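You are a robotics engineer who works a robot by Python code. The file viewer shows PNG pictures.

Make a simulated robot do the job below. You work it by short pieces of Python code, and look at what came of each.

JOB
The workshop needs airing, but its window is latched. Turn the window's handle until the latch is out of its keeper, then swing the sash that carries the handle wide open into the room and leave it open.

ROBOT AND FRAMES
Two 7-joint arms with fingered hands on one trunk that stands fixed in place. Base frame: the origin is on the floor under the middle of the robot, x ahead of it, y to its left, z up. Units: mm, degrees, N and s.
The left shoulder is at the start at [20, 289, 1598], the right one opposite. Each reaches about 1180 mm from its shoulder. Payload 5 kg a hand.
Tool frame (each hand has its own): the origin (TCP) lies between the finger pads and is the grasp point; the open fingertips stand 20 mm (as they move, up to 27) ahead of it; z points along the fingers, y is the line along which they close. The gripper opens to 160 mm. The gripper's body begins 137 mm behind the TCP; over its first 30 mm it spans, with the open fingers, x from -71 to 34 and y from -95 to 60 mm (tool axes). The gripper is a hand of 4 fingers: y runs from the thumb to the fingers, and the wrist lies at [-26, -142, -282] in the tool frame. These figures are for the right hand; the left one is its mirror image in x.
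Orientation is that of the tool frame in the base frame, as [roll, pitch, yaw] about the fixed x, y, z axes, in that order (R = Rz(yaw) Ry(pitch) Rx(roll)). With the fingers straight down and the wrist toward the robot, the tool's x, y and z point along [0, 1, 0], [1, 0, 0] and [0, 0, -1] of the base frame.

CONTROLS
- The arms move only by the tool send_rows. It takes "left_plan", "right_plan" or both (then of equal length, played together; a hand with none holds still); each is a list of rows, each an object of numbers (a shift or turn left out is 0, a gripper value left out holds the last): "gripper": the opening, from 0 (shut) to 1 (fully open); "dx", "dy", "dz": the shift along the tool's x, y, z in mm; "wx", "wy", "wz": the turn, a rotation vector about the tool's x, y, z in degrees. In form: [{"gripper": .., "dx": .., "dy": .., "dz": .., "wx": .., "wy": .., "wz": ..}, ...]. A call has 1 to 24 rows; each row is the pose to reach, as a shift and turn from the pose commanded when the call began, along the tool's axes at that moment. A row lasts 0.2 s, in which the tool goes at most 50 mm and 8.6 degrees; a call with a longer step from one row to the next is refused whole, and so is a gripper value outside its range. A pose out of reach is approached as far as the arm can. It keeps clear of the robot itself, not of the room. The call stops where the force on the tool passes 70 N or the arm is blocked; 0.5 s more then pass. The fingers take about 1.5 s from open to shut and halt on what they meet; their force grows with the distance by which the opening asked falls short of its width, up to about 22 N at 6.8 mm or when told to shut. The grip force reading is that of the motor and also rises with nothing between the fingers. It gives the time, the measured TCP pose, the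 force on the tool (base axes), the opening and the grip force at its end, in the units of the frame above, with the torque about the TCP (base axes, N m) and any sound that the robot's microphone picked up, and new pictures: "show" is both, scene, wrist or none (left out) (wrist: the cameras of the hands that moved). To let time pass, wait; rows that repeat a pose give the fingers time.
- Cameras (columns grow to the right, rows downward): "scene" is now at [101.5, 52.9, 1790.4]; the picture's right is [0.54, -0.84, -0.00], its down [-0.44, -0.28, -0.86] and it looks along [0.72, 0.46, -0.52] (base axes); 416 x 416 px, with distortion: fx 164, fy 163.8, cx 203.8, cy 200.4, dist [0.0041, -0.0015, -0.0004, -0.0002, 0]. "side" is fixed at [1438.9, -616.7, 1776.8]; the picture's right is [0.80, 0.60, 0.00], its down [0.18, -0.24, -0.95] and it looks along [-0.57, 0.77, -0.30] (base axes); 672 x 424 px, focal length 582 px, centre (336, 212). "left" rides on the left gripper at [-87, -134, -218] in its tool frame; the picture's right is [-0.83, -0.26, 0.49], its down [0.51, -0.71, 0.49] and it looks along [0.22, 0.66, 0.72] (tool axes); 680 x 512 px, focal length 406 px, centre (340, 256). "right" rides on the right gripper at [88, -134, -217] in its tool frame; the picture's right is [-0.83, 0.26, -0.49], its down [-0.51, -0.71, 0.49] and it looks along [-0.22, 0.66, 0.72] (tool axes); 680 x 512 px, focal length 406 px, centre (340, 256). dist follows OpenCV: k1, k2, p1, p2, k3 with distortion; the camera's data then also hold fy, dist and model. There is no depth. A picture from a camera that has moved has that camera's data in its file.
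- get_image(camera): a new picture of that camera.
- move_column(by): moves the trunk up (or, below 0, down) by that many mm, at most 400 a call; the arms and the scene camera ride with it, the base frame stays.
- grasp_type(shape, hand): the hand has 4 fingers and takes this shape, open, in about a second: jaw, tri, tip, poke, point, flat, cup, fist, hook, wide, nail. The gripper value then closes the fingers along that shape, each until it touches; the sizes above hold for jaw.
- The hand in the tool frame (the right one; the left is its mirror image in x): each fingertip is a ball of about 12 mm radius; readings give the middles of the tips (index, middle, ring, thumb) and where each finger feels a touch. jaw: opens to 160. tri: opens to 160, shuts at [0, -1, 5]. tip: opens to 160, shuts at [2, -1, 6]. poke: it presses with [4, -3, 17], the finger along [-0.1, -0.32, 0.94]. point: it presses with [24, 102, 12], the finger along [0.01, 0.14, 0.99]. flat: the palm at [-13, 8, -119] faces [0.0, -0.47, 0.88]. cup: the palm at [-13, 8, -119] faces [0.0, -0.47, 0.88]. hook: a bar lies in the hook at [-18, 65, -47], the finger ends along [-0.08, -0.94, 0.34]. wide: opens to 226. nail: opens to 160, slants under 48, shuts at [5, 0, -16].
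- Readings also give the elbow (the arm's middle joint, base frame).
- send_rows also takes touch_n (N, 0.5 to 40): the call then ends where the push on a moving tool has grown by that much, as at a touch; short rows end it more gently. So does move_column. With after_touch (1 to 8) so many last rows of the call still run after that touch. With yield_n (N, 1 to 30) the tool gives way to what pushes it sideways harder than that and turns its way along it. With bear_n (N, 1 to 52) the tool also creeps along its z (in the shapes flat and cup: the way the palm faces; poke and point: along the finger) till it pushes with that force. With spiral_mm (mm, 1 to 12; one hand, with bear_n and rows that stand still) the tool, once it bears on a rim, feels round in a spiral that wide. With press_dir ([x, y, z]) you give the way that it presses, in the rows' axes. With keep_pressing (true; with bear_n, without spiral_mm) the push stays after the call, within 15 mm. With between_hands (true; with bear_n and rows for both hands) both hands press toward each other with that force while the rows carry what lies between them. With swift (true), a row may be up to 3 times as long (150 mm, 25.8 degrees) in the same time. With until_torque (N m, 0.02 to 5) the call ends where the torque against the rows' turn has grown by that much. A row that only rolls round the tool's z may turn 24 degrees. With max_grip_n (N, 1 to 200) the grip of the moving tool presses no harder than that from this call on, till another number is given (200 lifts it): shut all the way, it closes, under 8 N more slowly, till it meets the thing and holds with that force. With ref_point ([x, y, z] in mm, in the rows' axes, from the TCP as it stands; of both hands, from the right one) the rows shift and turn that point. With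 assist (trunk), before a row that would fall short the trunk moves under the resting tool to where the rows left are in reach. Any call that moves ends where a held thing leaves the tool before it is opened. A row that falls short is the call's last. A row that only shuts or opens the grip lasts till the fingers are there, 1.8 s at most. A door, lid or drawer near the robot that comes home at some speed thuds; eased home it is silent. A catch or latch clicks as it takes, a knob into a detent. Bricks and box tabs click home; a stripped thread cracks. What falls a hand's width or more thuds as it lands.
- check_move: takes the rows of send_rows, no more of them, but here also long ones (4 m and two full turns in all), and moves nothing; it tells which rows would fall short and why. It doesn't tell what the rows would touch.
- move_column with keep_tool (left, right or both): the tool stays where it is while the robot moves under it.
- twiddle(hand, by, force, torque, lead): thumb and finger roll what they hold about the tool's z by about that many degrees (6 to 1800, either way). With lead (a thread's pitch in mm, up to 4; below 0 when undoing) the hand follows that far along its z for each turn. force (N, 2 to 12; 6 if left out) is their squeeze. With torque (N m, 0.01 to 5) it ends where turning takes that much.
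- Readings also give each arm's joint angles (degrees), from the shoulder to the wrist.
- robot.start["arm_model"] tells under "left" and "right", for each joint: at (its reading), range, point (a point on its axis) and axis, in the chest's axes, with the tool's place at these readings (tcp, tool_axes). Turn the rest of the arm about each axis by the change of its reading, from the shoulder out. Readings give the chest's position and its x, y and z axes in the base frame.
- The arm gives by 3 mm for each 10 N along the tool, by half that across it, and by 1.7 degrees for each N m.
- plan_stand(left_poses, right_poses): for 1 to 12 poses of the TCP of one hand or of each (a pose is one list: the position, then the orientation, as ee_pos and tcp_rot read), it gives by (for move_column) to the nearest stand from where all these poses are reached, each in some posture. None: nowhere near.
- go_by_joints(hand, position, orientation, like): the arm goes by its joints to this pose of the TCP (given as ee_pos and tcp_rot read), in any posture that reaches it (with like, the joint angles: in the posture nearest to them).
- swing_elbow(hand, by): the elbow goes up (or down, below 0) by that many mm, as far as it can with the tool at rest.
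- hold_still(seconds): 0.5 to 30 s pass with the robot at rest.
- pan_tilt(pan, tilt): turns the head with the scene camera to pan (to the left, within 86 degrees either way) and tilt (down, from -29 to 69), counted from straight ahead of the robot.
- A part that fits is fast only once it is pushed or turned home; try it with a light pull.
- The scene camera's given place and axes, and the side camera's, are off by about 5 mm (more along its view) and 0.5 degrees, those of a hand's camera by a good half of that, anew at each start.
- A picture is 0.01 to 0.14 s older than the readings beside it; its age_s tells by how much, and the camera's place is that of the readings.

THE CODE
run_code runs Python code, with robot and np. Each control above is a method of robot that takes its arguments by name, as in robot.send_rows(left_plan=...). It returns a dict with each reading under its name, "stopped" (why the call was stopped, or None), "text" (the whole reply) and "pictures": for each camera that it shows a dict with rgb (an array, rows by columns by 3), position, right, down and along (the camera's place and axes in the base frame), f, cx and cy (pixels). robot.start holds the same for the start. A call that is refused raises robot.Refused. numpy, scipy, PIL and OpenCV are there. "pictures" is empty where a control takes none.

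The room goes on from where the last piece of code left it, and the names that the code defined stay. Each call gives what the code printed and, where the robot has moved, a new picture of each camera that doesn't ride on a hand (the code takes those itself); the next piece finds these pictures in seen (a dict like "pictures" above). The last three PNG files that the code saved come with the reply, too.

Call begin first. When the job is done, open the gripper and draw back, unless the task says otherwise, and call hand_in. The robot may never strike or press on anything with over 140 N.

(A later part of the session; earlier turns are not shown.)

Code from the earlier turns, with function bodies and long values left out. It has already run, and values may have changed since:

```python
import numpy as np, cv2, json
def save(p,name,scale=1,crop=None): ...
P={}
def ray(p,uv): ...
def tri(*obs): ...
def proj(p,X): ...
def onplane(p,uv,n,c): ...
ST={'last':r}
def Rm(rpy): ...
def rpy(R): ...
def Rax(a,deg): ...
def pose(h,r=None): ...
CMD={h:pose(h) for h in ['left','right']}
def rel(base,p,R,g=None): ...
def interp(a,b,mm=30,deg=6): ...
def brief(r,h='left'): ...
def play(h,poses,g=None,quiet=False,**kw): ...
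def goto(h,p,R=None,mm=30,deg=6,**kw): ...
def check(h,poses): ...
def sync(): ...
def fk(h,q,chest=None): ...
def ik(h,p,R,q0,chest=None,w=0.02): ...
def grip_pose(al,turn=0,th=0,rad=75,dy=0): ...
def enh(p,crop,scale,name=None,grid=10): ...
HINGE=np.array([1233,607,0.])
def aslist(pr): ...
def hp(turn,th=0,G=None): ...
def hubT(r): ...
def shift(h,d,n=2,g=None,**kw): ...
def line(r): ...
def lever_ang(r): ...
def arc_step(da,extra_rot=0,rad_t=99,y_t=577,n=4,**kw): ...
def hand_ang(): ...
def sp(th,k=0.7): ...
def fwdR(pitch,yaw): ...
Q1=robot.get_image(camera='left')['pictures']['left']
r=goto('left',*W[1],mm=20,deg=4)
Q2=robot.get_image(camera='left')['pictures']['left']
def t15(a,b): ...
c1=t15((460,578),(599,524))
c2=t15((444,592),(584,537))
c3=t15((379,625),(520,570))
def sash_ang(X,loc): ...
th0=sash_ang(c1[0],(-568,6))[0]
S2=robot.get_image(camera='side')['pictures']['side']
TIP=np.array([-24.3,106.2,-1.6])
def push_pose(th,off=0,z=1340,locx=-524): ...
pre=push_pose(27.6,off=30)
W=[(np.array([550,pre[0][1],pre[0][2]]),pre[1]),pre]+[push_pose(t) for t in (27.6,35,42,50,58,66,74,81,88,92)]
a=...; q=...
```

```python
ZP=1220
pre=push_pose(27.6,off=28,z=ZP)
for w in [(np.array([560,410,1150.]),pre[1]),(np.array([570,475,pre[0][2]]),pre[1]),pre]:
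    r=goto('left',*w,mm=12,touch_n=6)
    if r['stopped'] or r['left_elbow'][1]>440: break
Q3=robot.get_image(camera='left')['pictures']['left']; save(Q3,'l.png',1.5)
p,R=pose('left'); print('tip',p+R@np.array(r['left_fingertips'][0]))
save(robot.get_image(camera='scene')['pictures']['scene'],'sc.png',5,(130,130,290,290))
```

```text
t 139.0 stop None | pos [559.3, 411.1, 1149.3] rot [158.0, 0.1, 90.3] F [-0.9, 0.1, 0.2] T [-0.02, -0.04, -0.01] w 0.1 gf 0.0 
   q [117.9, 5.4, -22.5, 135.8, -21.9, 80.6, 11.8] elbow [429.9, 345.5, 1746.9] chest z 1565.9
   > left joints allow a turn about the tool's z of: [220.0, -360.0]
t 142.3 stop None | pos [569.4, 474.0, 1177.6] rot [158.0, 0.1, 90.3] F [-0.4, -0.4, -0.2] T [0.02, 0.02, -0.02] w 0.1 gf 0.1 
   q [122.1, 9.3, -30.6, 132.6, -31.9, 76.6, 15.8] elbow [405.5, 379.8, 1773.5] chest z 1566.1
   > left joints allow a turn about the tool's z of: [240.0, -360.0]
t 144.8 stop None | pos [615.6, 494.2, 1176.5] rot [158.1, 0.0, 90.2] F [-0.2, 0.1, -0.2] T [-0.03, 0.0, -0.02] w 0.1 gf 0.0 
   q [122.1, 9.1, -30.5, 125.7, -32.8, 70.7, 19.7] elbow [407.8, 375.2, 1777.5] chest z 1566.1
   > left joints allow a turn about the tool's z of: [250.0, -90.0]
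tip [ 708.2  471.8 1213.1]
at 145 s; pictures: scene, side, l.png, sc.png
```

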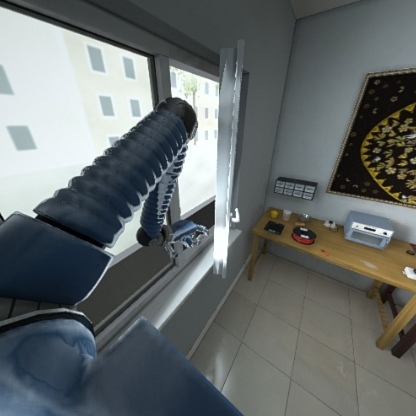

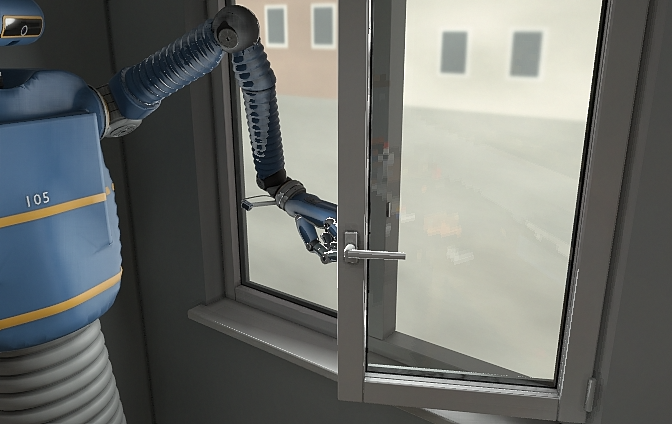

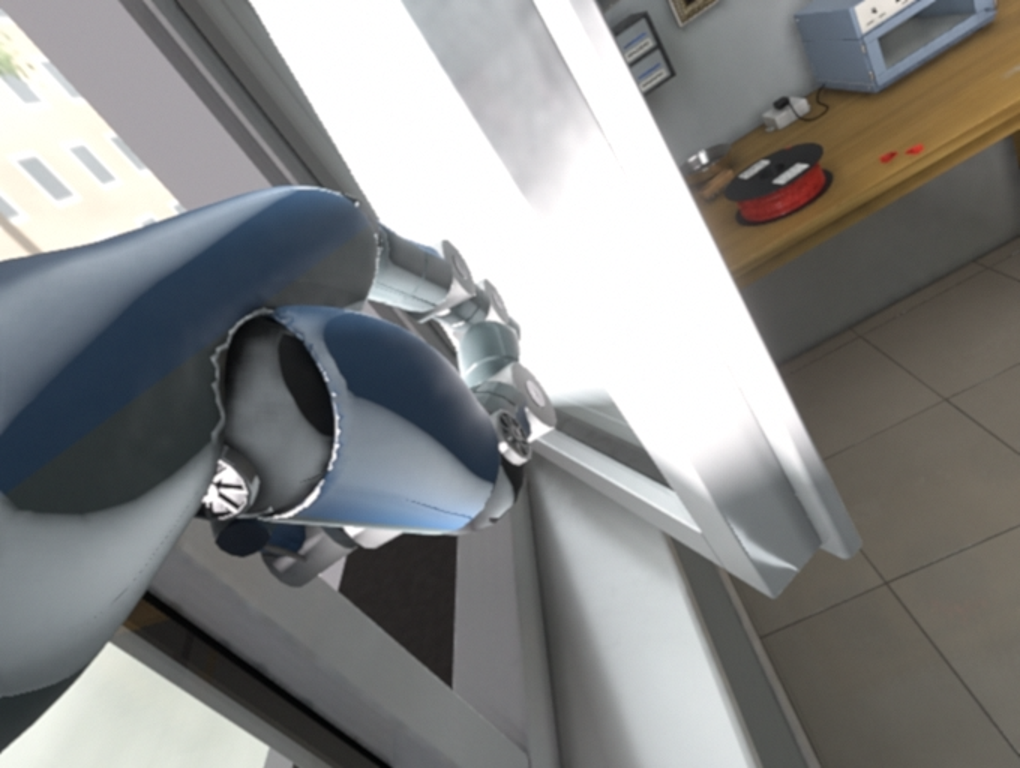

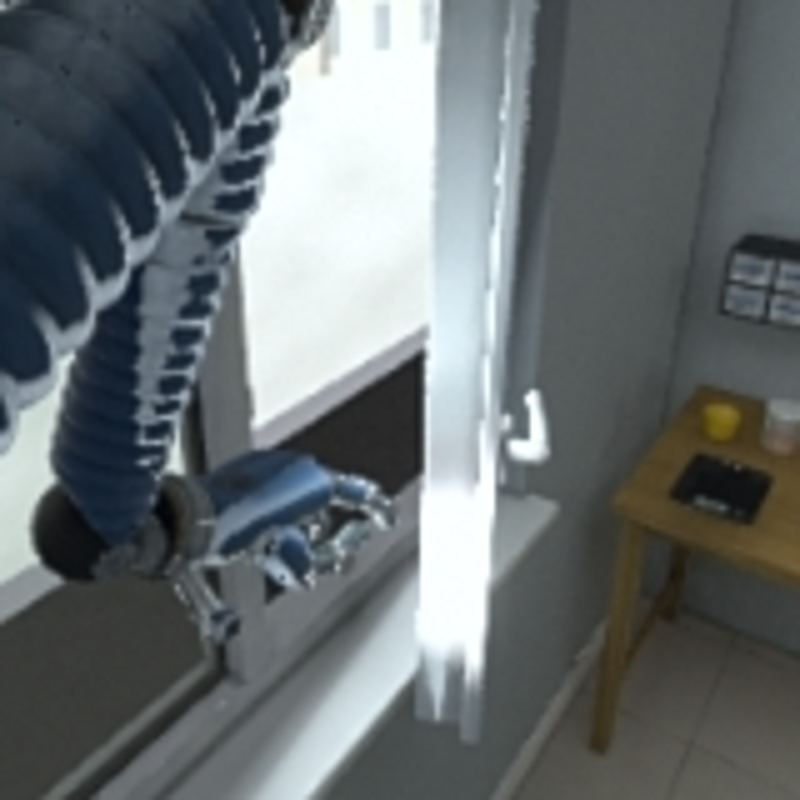

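```python
TIP=np.array(r['left_fingertips'][0]); print(TIP)
def tipinfo(r):
    p,R=pose('left',r); b=p+R@np.array(r['left_fingertips'][0]); d=(b-HINGE)[:2]; rad=np.linalg.norm(d)
    th=np.degrees(np.arctan2(-d[1],-d[0])+np.arcsin(92/rad))
    print('   tip',b,'-> sash angle',round(float(th),1),'local x',round(float(-np.sqrt(rad**2-92**2)),1))
r=goto('left',*push_pose(27.6,off=-6,z=ZP,locx=-520),mm=4,touch_n=12); tipinfo(r)
if not r['stopped']:
  for a,b in [(28.5,33),(33,39),(39,45)]:
    r=play('left',[push_pose(t,z=ZP,locx=-520) for t in np.linspace(a,b,9)[1:]],touch_n=12); tipinfo(r)
    if r['stopped']: break
Q3=robot.get_image(camera='left')['pictures']['left']; save(Q3,'l.png',1.5)
```

```text
[-22.7  99.5   0.5]
t 147.5 stop None | pos [638.7, 465.6, 1181.9] rot [158.0, 0.0, 90.5] F [0.1, 1.2, 0.2] T [-0.05, -0.01, 0.02] w 153.6 gf 0.1 
   q [123.0, 5.8, -27.2, 125.2, -28.8, 67.7, 19.9] elbow [410.1, 347.6, 1782.4] chest z 1566.1
   > left_touch: [[-32.4, 109.2, 10.3], -, -, -]
   > left joints allow a turn about the tool's z of: [230.0, -90.0]
   tip [ 732.3  442.6 1219.4] -> sash angle 28.2 local x -518.9
t 150.0 stop None | pos [655.6, 425.5, 1178.7] rot [155.8, 0.1, 89.4] F [0.2, 0.2, -0.1] T [-0.01, -0.03, -0.01] w 153.6 gf 0.2 
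   q [121.9, 2.9, -23.6, 125.6, -24.2, 69.6, 18.6] elbow [414.7, 325.3, 1773.2] chest z 1563.2
   > left joints allow a turn about the tool's z of: [220.0, -360.0]
   tip [ 745.8  400.9 1220.5] -> sash angle 32.9 local x -520.9
t 152.9 stop None | pos [681.7, 376.3, 1175.0] rot [153.2, -0.2, 88.4] F [-0.1, 0.1, 0.2] T [0.01, -0.01, -0.02] w 0.0 gf 0.2 
   q [120.4, -0.5, -18.7, 124.4, -17.5, 70.8, 16.3] elbow [423.5, 297.6, 1759.1] chest z 1563.2
   > left joints allow a turn about the tool's z of: [220.0, -350.0]
   tip [ 770.4  349.7 1219.1] -> sash angle 39.1 local x -521.3
t 155.8 stop None | pos [714.8, 332.4, 1172.2] rot [150.8, 0.0, 87.5] F [-0.1, -0.6, 1.1] T [0.04, 0.03, 0.02] w 0.0 gf 0.0 
   q [119.1, -3.6, -14.3, 121.4, -12.2, 70.2, 15.0] elbow [427.4, 271.4, 1751.2] chest z 1564.0
   > left joints allow a turn about the tool's z of: [210.0, -350.0]
   tip [ 801.1  304.6 1220.1] -> sash angle 45.0 local x -519.1
at 156 s; pictures: scene, side, l.png
```

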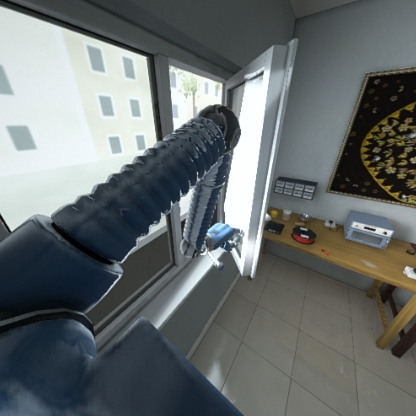

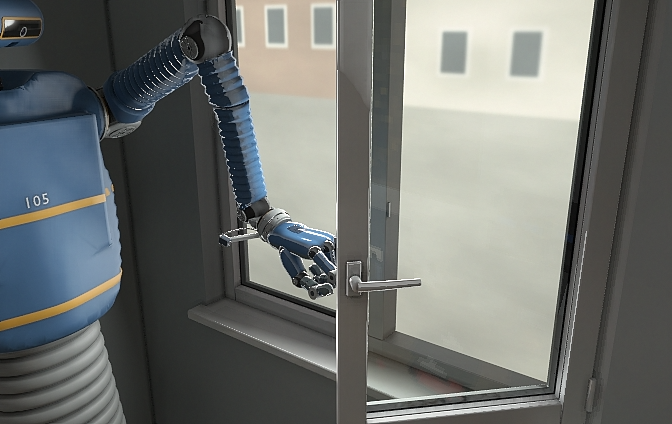

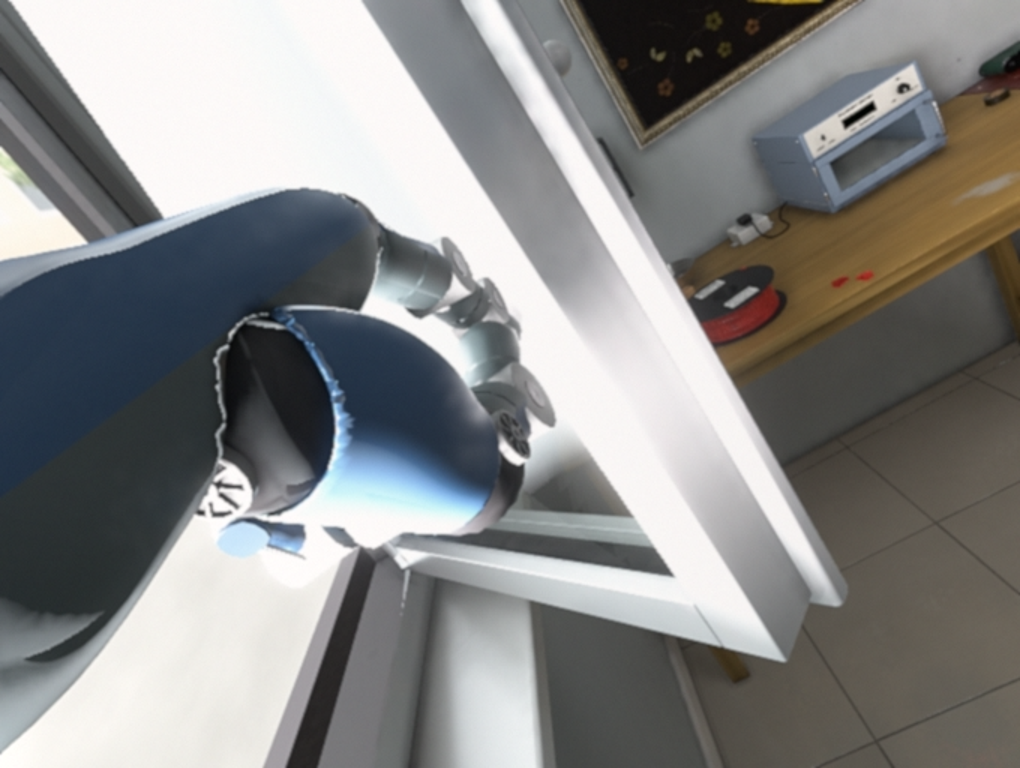

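```python
def ang_side(p,uv,loc):
    X=onplane(p,uv,[0,0,1],1317); return X,sash_ang(X,loc)
print(ang_side(S2,(404.5,256),(-420,-36)), ang_side(seen['side'],(420,282),(-420,-36)))
for a,b in [(45,52),(52,60),(60,68),(68,75)]:
    r=play('left',[push_pose(t,z=ZP,locx=-520) for t in np.linspace(a,b,13)[1:]],touch_n=10); tipinfo(r)
    if r['stopped']: break
Q4=robot.get_image(camera='left')['pictures']['left']; save(Q4,'l.png',1.5)
```

```text
(array([ 868.5,  396.7, 1317. ]), (np.float64(25.083907698329647), np.float64(420.81627820225776))) (array([ 959.8,  298.1, 1317. ]), (np.float64(43.61044294013781), np.float64(412.38022503510035)))
t 159.2 stop None | pos [756.5, 283.2, 1168.0] rot [148.0, 0.0, 86.3] F [-0.2, 0.2, 0.6] T [0.04, 0.0, -0.02] w 153.7 gf 0.1 
   q [116.9, -7.3, -10.8, 115.9, -6.9, 68.9, 14.1] elbow [434.4, 236.9, 1733.6] chest z 1564.3
   > left joints allow a turn about the tool's z of: [200.0, -350.0]
   tip [ 838.8  253.  1221.8] -> sash angle 51.9 local x -521.8
t 162.8 stop None | pos [813.4, 236.1, 1162.9] rot [144.2, 0.0, 85.1] F [0.6, 0.1, 0.3] T [-0.05, 0.01, 0.0] w 153.7 gf 0.0 
   q [113.7, -9.9, -8.1, 107.3, -2.7, 66.8, 12.2] elbow [436.1, 218.2, 1710.0] chest z 1563.5
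   > left joints allow a turn about the tool's z of: [200.0, -350.0]
   tip [ 892.1  206.1 1222.6] -> sash angle 59.7 local x -518.1
t 166.5 stop None | pos [877.9, 191.8, 1159.0] rot [141.2, -0.1, 83.3] F [-0.4, 0.1, 0.3] T [-0.05, -0.01, -0.05] w 0.1 gf 0.0 
   q [109.7, -9.0, -4.5, 95.7, -1.5, 62.4, 7.7] elbow [451.7, 222.8, 1683.3] chest z 1565.3
   > left joints allow a turn about the tool's z of: [200.0, -360.0]
   tip [ 952.9  158.1 1223.9] -> sash angle 68.0 local x -521.1
t 169.8 stop None | pos [937.3, 163.0, 1155.7] rot [138.3, 0.1, 82.2] F [-0.2, -0.5, 0.4] T [-0.03, -0.04, -0.01] w 153.5 gf 0.2 
   q [104.9, -9.4, -4.0, 83.7, -1.2, 58.2, 7.1] elbow [454.4, 216.9, 1646.1] chest z 1565.3
   > left joints allow a turn about the tool's z of: [200.0, -360.0]
   tip [1007.8  130.1 1222.2] -> sash angle 74.8 local x -519.3
at 170 s; pictures: scene, side, l.png
```

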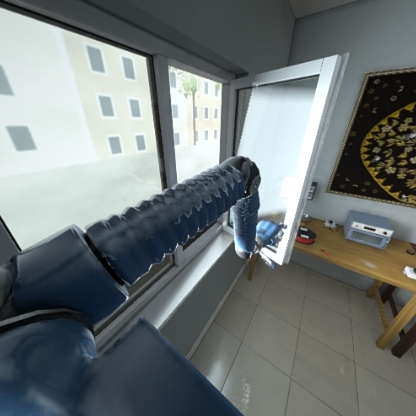

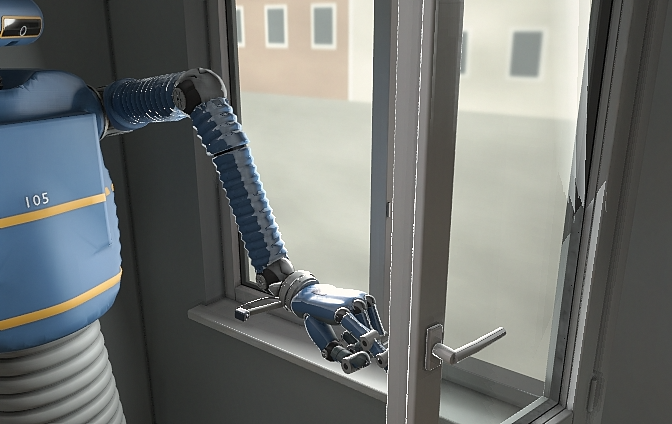

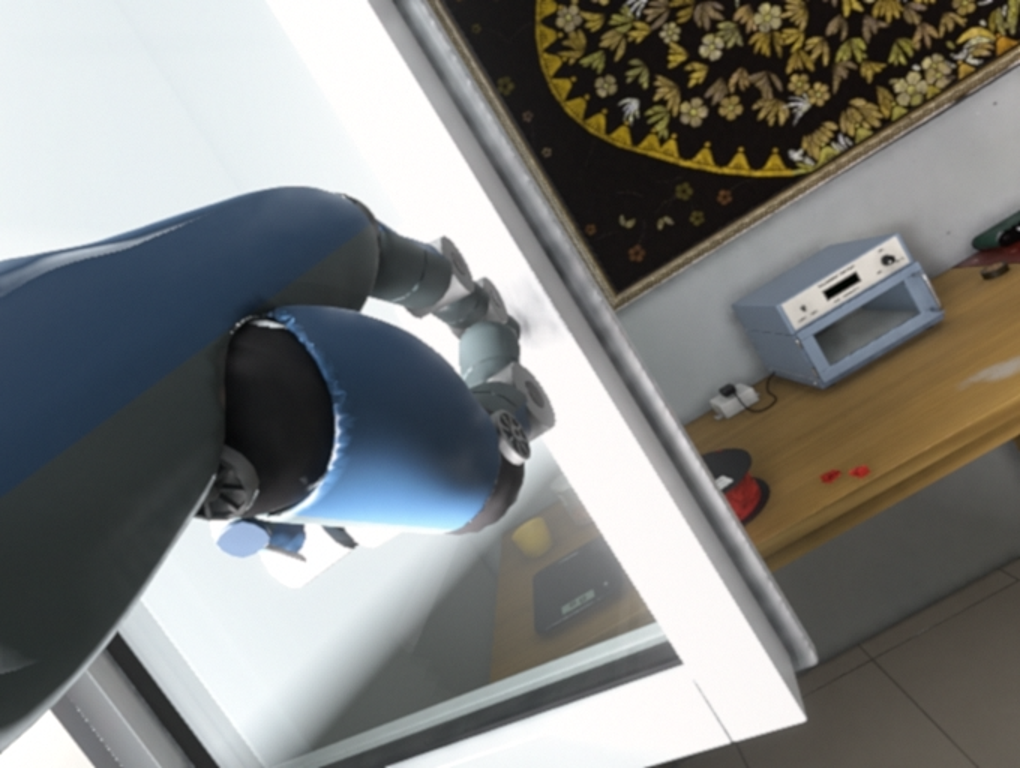

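```python
print(ang_side(seen['side'],(503,331),(-420,-36)))
for a,b in [(75,79),(79,83),(83,87)]:
    r=play('left',[push_pose(t,z=ZP,locx=-520) for t in np.linspace(a,b,11)[1:]],touch_n=7); tipinfo(r)
    if r['stopped'] or np.linalg.norm(r['left_contact_force'])>5: break
Q5=robot.get_image(camera='left')['pictures']['left']; save(Q5,'l.png',1.5)
```

```text
(array([1158.1,  209.7, 1317. ]), (np.float64(74.42466601377058), np.float64(404.29852831787554)))
t 172.4 stop None | pos [973.7, 148.2, 1152.3] rot [136.4, 0.1, 81.4] F [-0.1, 0.8, -1.1] T [-0.07, -0.04, -0.07] w 153.5 gf 0.0 
   q [101.2, -9.4, -4.1, 75.3, -1.2, 55.4, 6.6] elbow [460.6, 217.3, 1617.0] chest z 1564.9
   > left joints allow a turn about the tool's z of: [130.0, -150.0]
   tip [1040.7  114.4 1222.9] -> sash angle 78.7 local x -520.7
t 174.0 stop stopped in row 5 (left hand): the force on the tool changed by as much as was asked; the commanded pose now lies on the row's line, as far along as the tool got | pos [985.5, 145.7, 1152.3] rot [135.3, 0.2, 81.4] F [-3.5, 1.6, -0.7] T [-0.08, -0.17, 0.01] w 153.5 gf 0.0 
   q [99.7, -9.3, -4.0, 72.5, -1.2, 55.1, 6.5] elbow [463.0, 220.1, 1606.9] chest z 1564.9
   > left_touch: [[-17.4, 110.3, 10.1], -, -, -]
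   > left joints allow a turn about the tool's z of: [110.0, -140.0]
   > stopped in row 5 (left hand): the force on the tool changed by as much as was asked; the commanded pose now lies on the row's line, as far along as the tool got
   tip [1052.5  112.4 1222.2] -> sash angle 80.0 local x -518.5
at 174 s; pictures: scene, side, l.png
```

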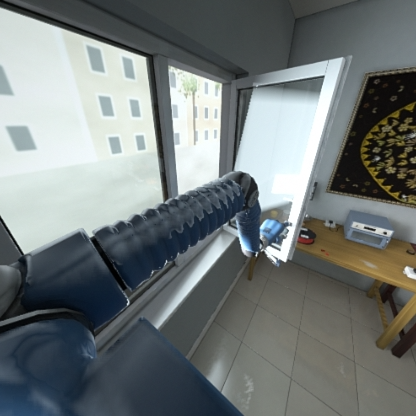

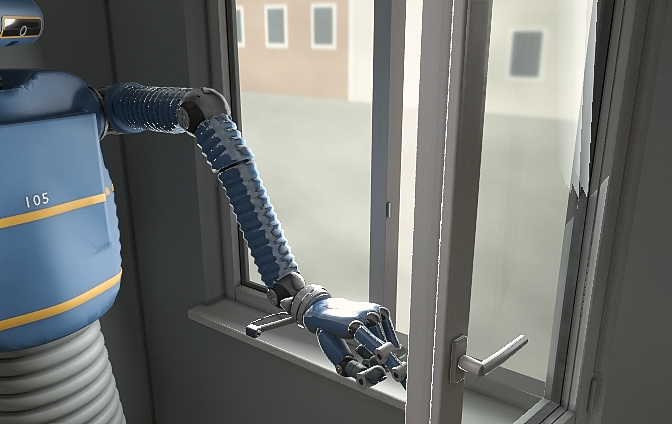

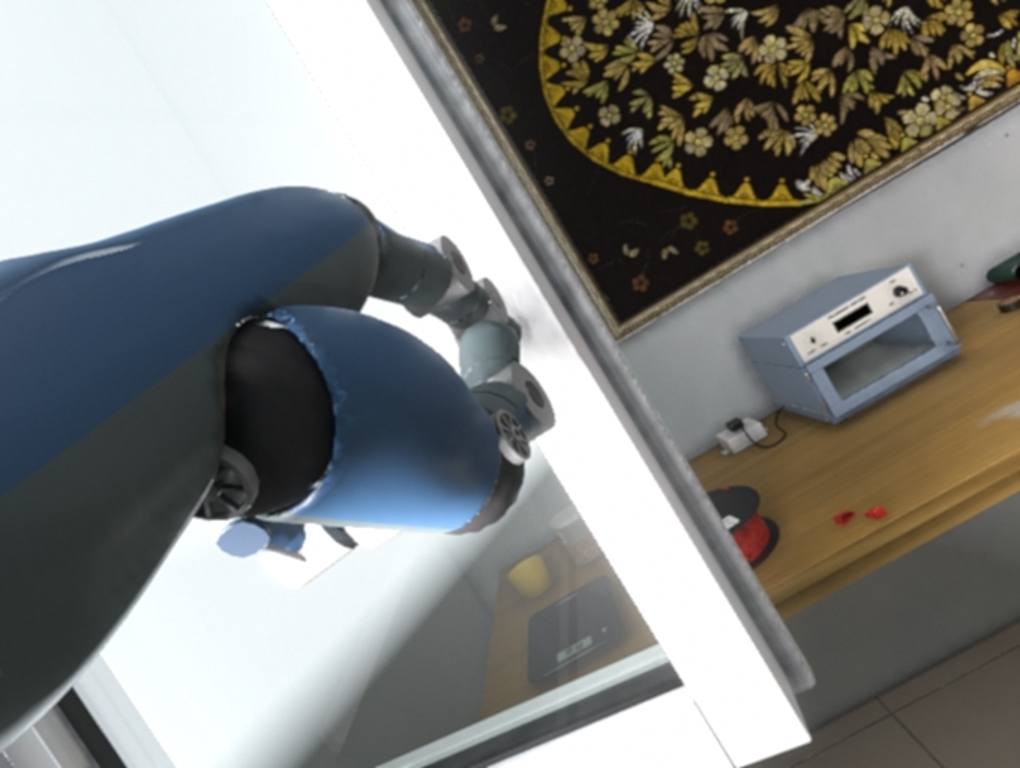

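```python
sync()
for t in (80.7,81.4,82.2):
    r=goto('left',*push_pose(t,z=ZP,locx=-520),mm=1.5,touch_n=9); tipinfo(r)
    if r['stopped'] or np.linalg.norm(r['left_contact_force'])>9: break
save(robot.get_image(camera='side')['pictures']['side'],'s.png',2)
```

```text
t 175.5 stop stopped in row 5 (left hand): the force on the tool changed by as much as was asked; the commanded pose now lies on the row's line, as far along as the tool got | pos [984.0, 145.0, 1151.3] rot [134.9, 0.2, 81.3] F [-7.1, 2.0, -0.6] T [-0.14, -0.46, -0.04] w 0.1 gf 0.1 
   q [99.5, -9.3, -4.1, 72.4, -1.3, 55.6, 6.4] elbow [462.4, 219.6, 1605.0] chest z 1565.0
   > left_touch: [[-18.2, 112.8, 8.8], -, -, -]
   > left joints allow a turn about the tool's z of: [110.0, -130.0]
   > stopped in row 5 (left hand): the force on the tool changed by as much as was asked; the commanded pose now lies on the row's line, as far along as the tool got
   tip [1050.6  110.5 1222.5] -> sash angle 79.8 local x -520.9
at 175 s; pictures: scene, side, s.png
```

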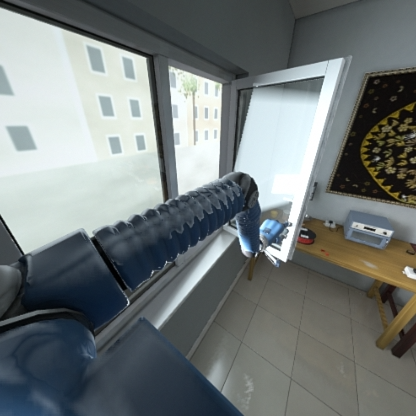

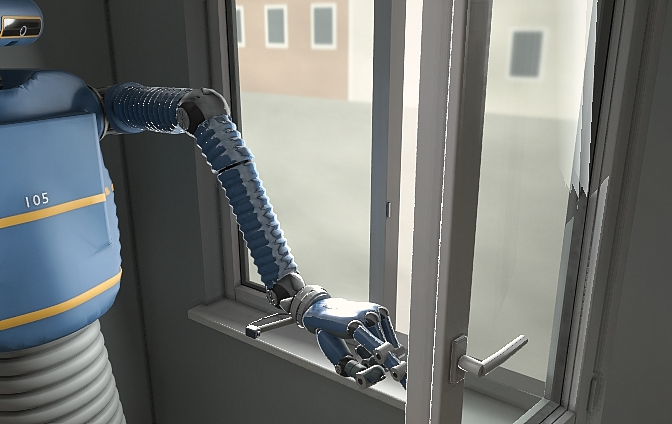

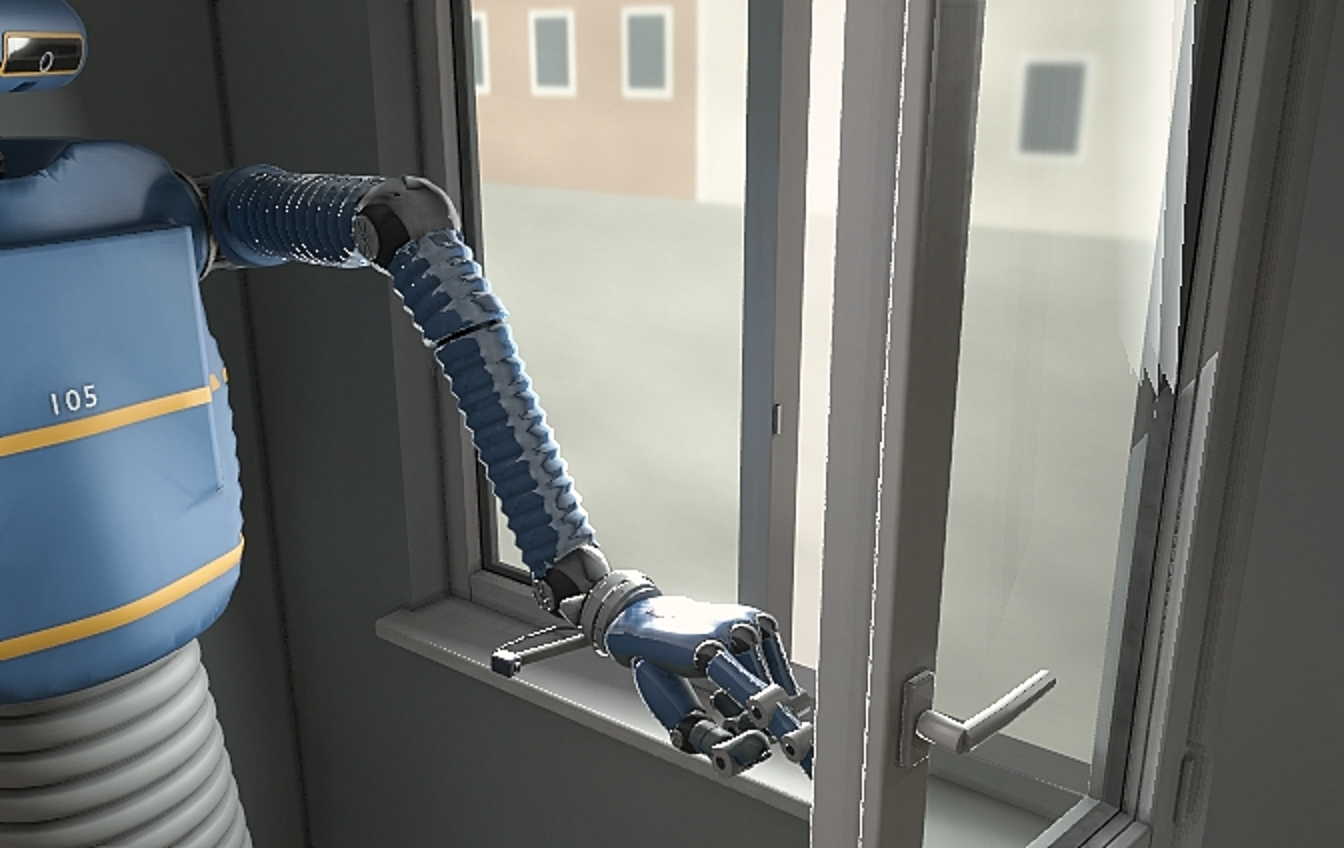

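```python
S_end=robot.get_image(camera='side')['pictures']['side']
sync()
r=goto('left',CMD['left'][0]+[-60,10,0],mm=8)
r=goto('left',[680,180,1130],fwdR(62,-5),mm=20,deg=3)
r=robot.grasp_type(shape='jaw',hand='left'); ST['last']=r
r=shift('left',[0,0,0],n=2,g=1.0); brief(r)
S_a=robot.get_image(camera='side')['pictures']['side']
r=robot.hold_still(seconds=8); ST['last']=r; brief(r)
S_b=robot.get_image(camera='side')['pictures']['side']
def where(S):
    T=cv2.cvtColor(np.asarray(S_end['rgb'])[325:390,445:535],cv2.COLOR_RGB2GRAY)
    m=cv2.matchTemplate(cv2.cvtColor(np.asarray(S['rgb']),cv2.COLOR_RGB2GRAY),T,cv2.TM_CCOEFF_NORMED)
    return cv2.minMaxLoc(m)[1::2]
print(where(S_end),where(S_a),where(S_b)); print(ang_side(S_b,(525,339),(-420,-36)))
save(robot.get_image(camera='scene')['pictures']['scene'],'sc.png',2)
```

```text
t 177.5 stop None | pos [926.4, 155.9, 1155.6] rot [136.3, 0.0, 81.3] F [-0.5, -0.2, 0.0] T [0.01, -0.03, 0.01] w 153.8 gf 0.0 
   q [104.3, -9.6, -3.6, 85.3, -1.4, 62.4, 6.4] elbow [456.7, 215.9, 1641.9] chest z 1565.0
   > left joints allow a turn about the tool's z of: [200.0, -360.0]
t 180.7 stop None | pos [680.7, 181.3, 1139.2] rot [153.1, -0.6, 84.8] F [0.5, 0.2, 0.6] T [0.01, -0.01, -0.03] w 153.8 gf 0.0 
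   q [118.1, -9.2, 2.4, 123.4, 3.1, 69.8, 2.4] elbow [424.4, 216.1, 1745.1] chest z 1564.1
   > left joints allow a turn about the tool's z of: [190.0, -330.0]
t 182.1 stop None | pos [680.6, 181.0, 1139.6] rot [153.5, -0.3, 84.8] F [1.0, 0.1, -0.3] T [-0.02, -0.03, 0.0] w 149.9 gf 0.0 
   q [118.4, -9.1, 2.5, 123.5, 2.9, 69.3, 2.5] elbow [424.0, 215.6, 1745.4] chest z 1564.8
   > left joints allow a turn about the tool's z of: [190.0, -330.0]
t 190.1 stop None | pos [680.6, 181.1, 1139.6] rot [153.4, -0.2, 84.8] F [0.4, 0.3, 1.2] T [0.01, -0.02, 0.03] w 149.9 gf 0.0 
   q [118.4, -9.1, 2.5, 123.5, 2.9, 69.3, 2.5] elbow [426.8, 216.5, 1745.6] chest z 1564.8
(1.0, (445, 325)) (0.9995879530906677, (445, 325)) (0.9995817542076111, (445, 325))
(array([1195. ,  205.7, 1317. ]), (np.float64(79.69157060653014), np.float64(403.09513765363135)))
at 190 s; pictures: scene, side, sc.png
```

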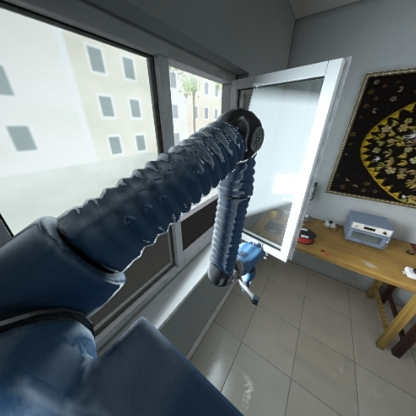

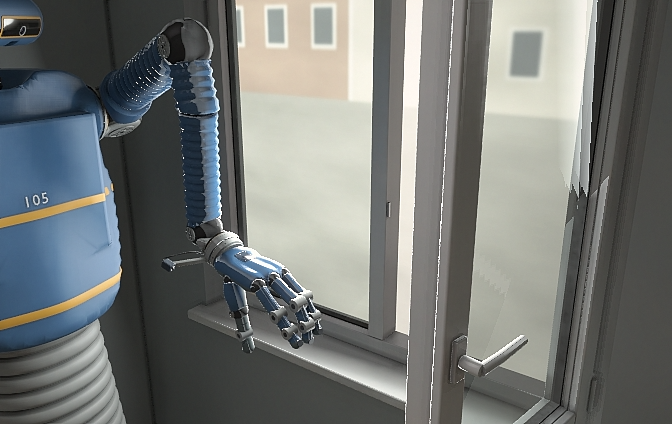

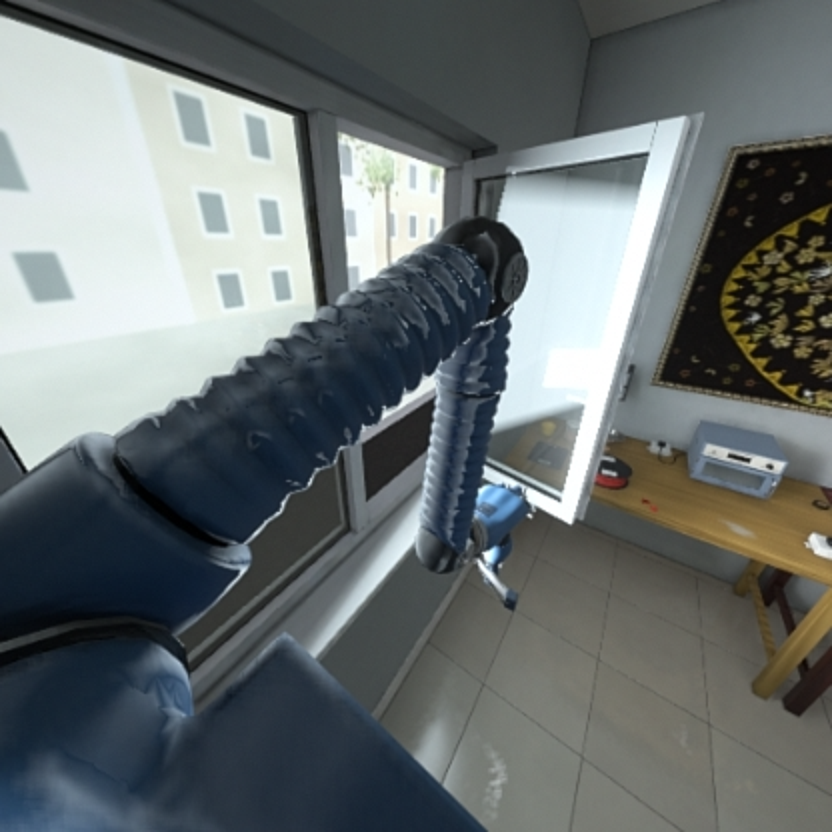

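Request:
hand_in()

```text
Handed in.
```

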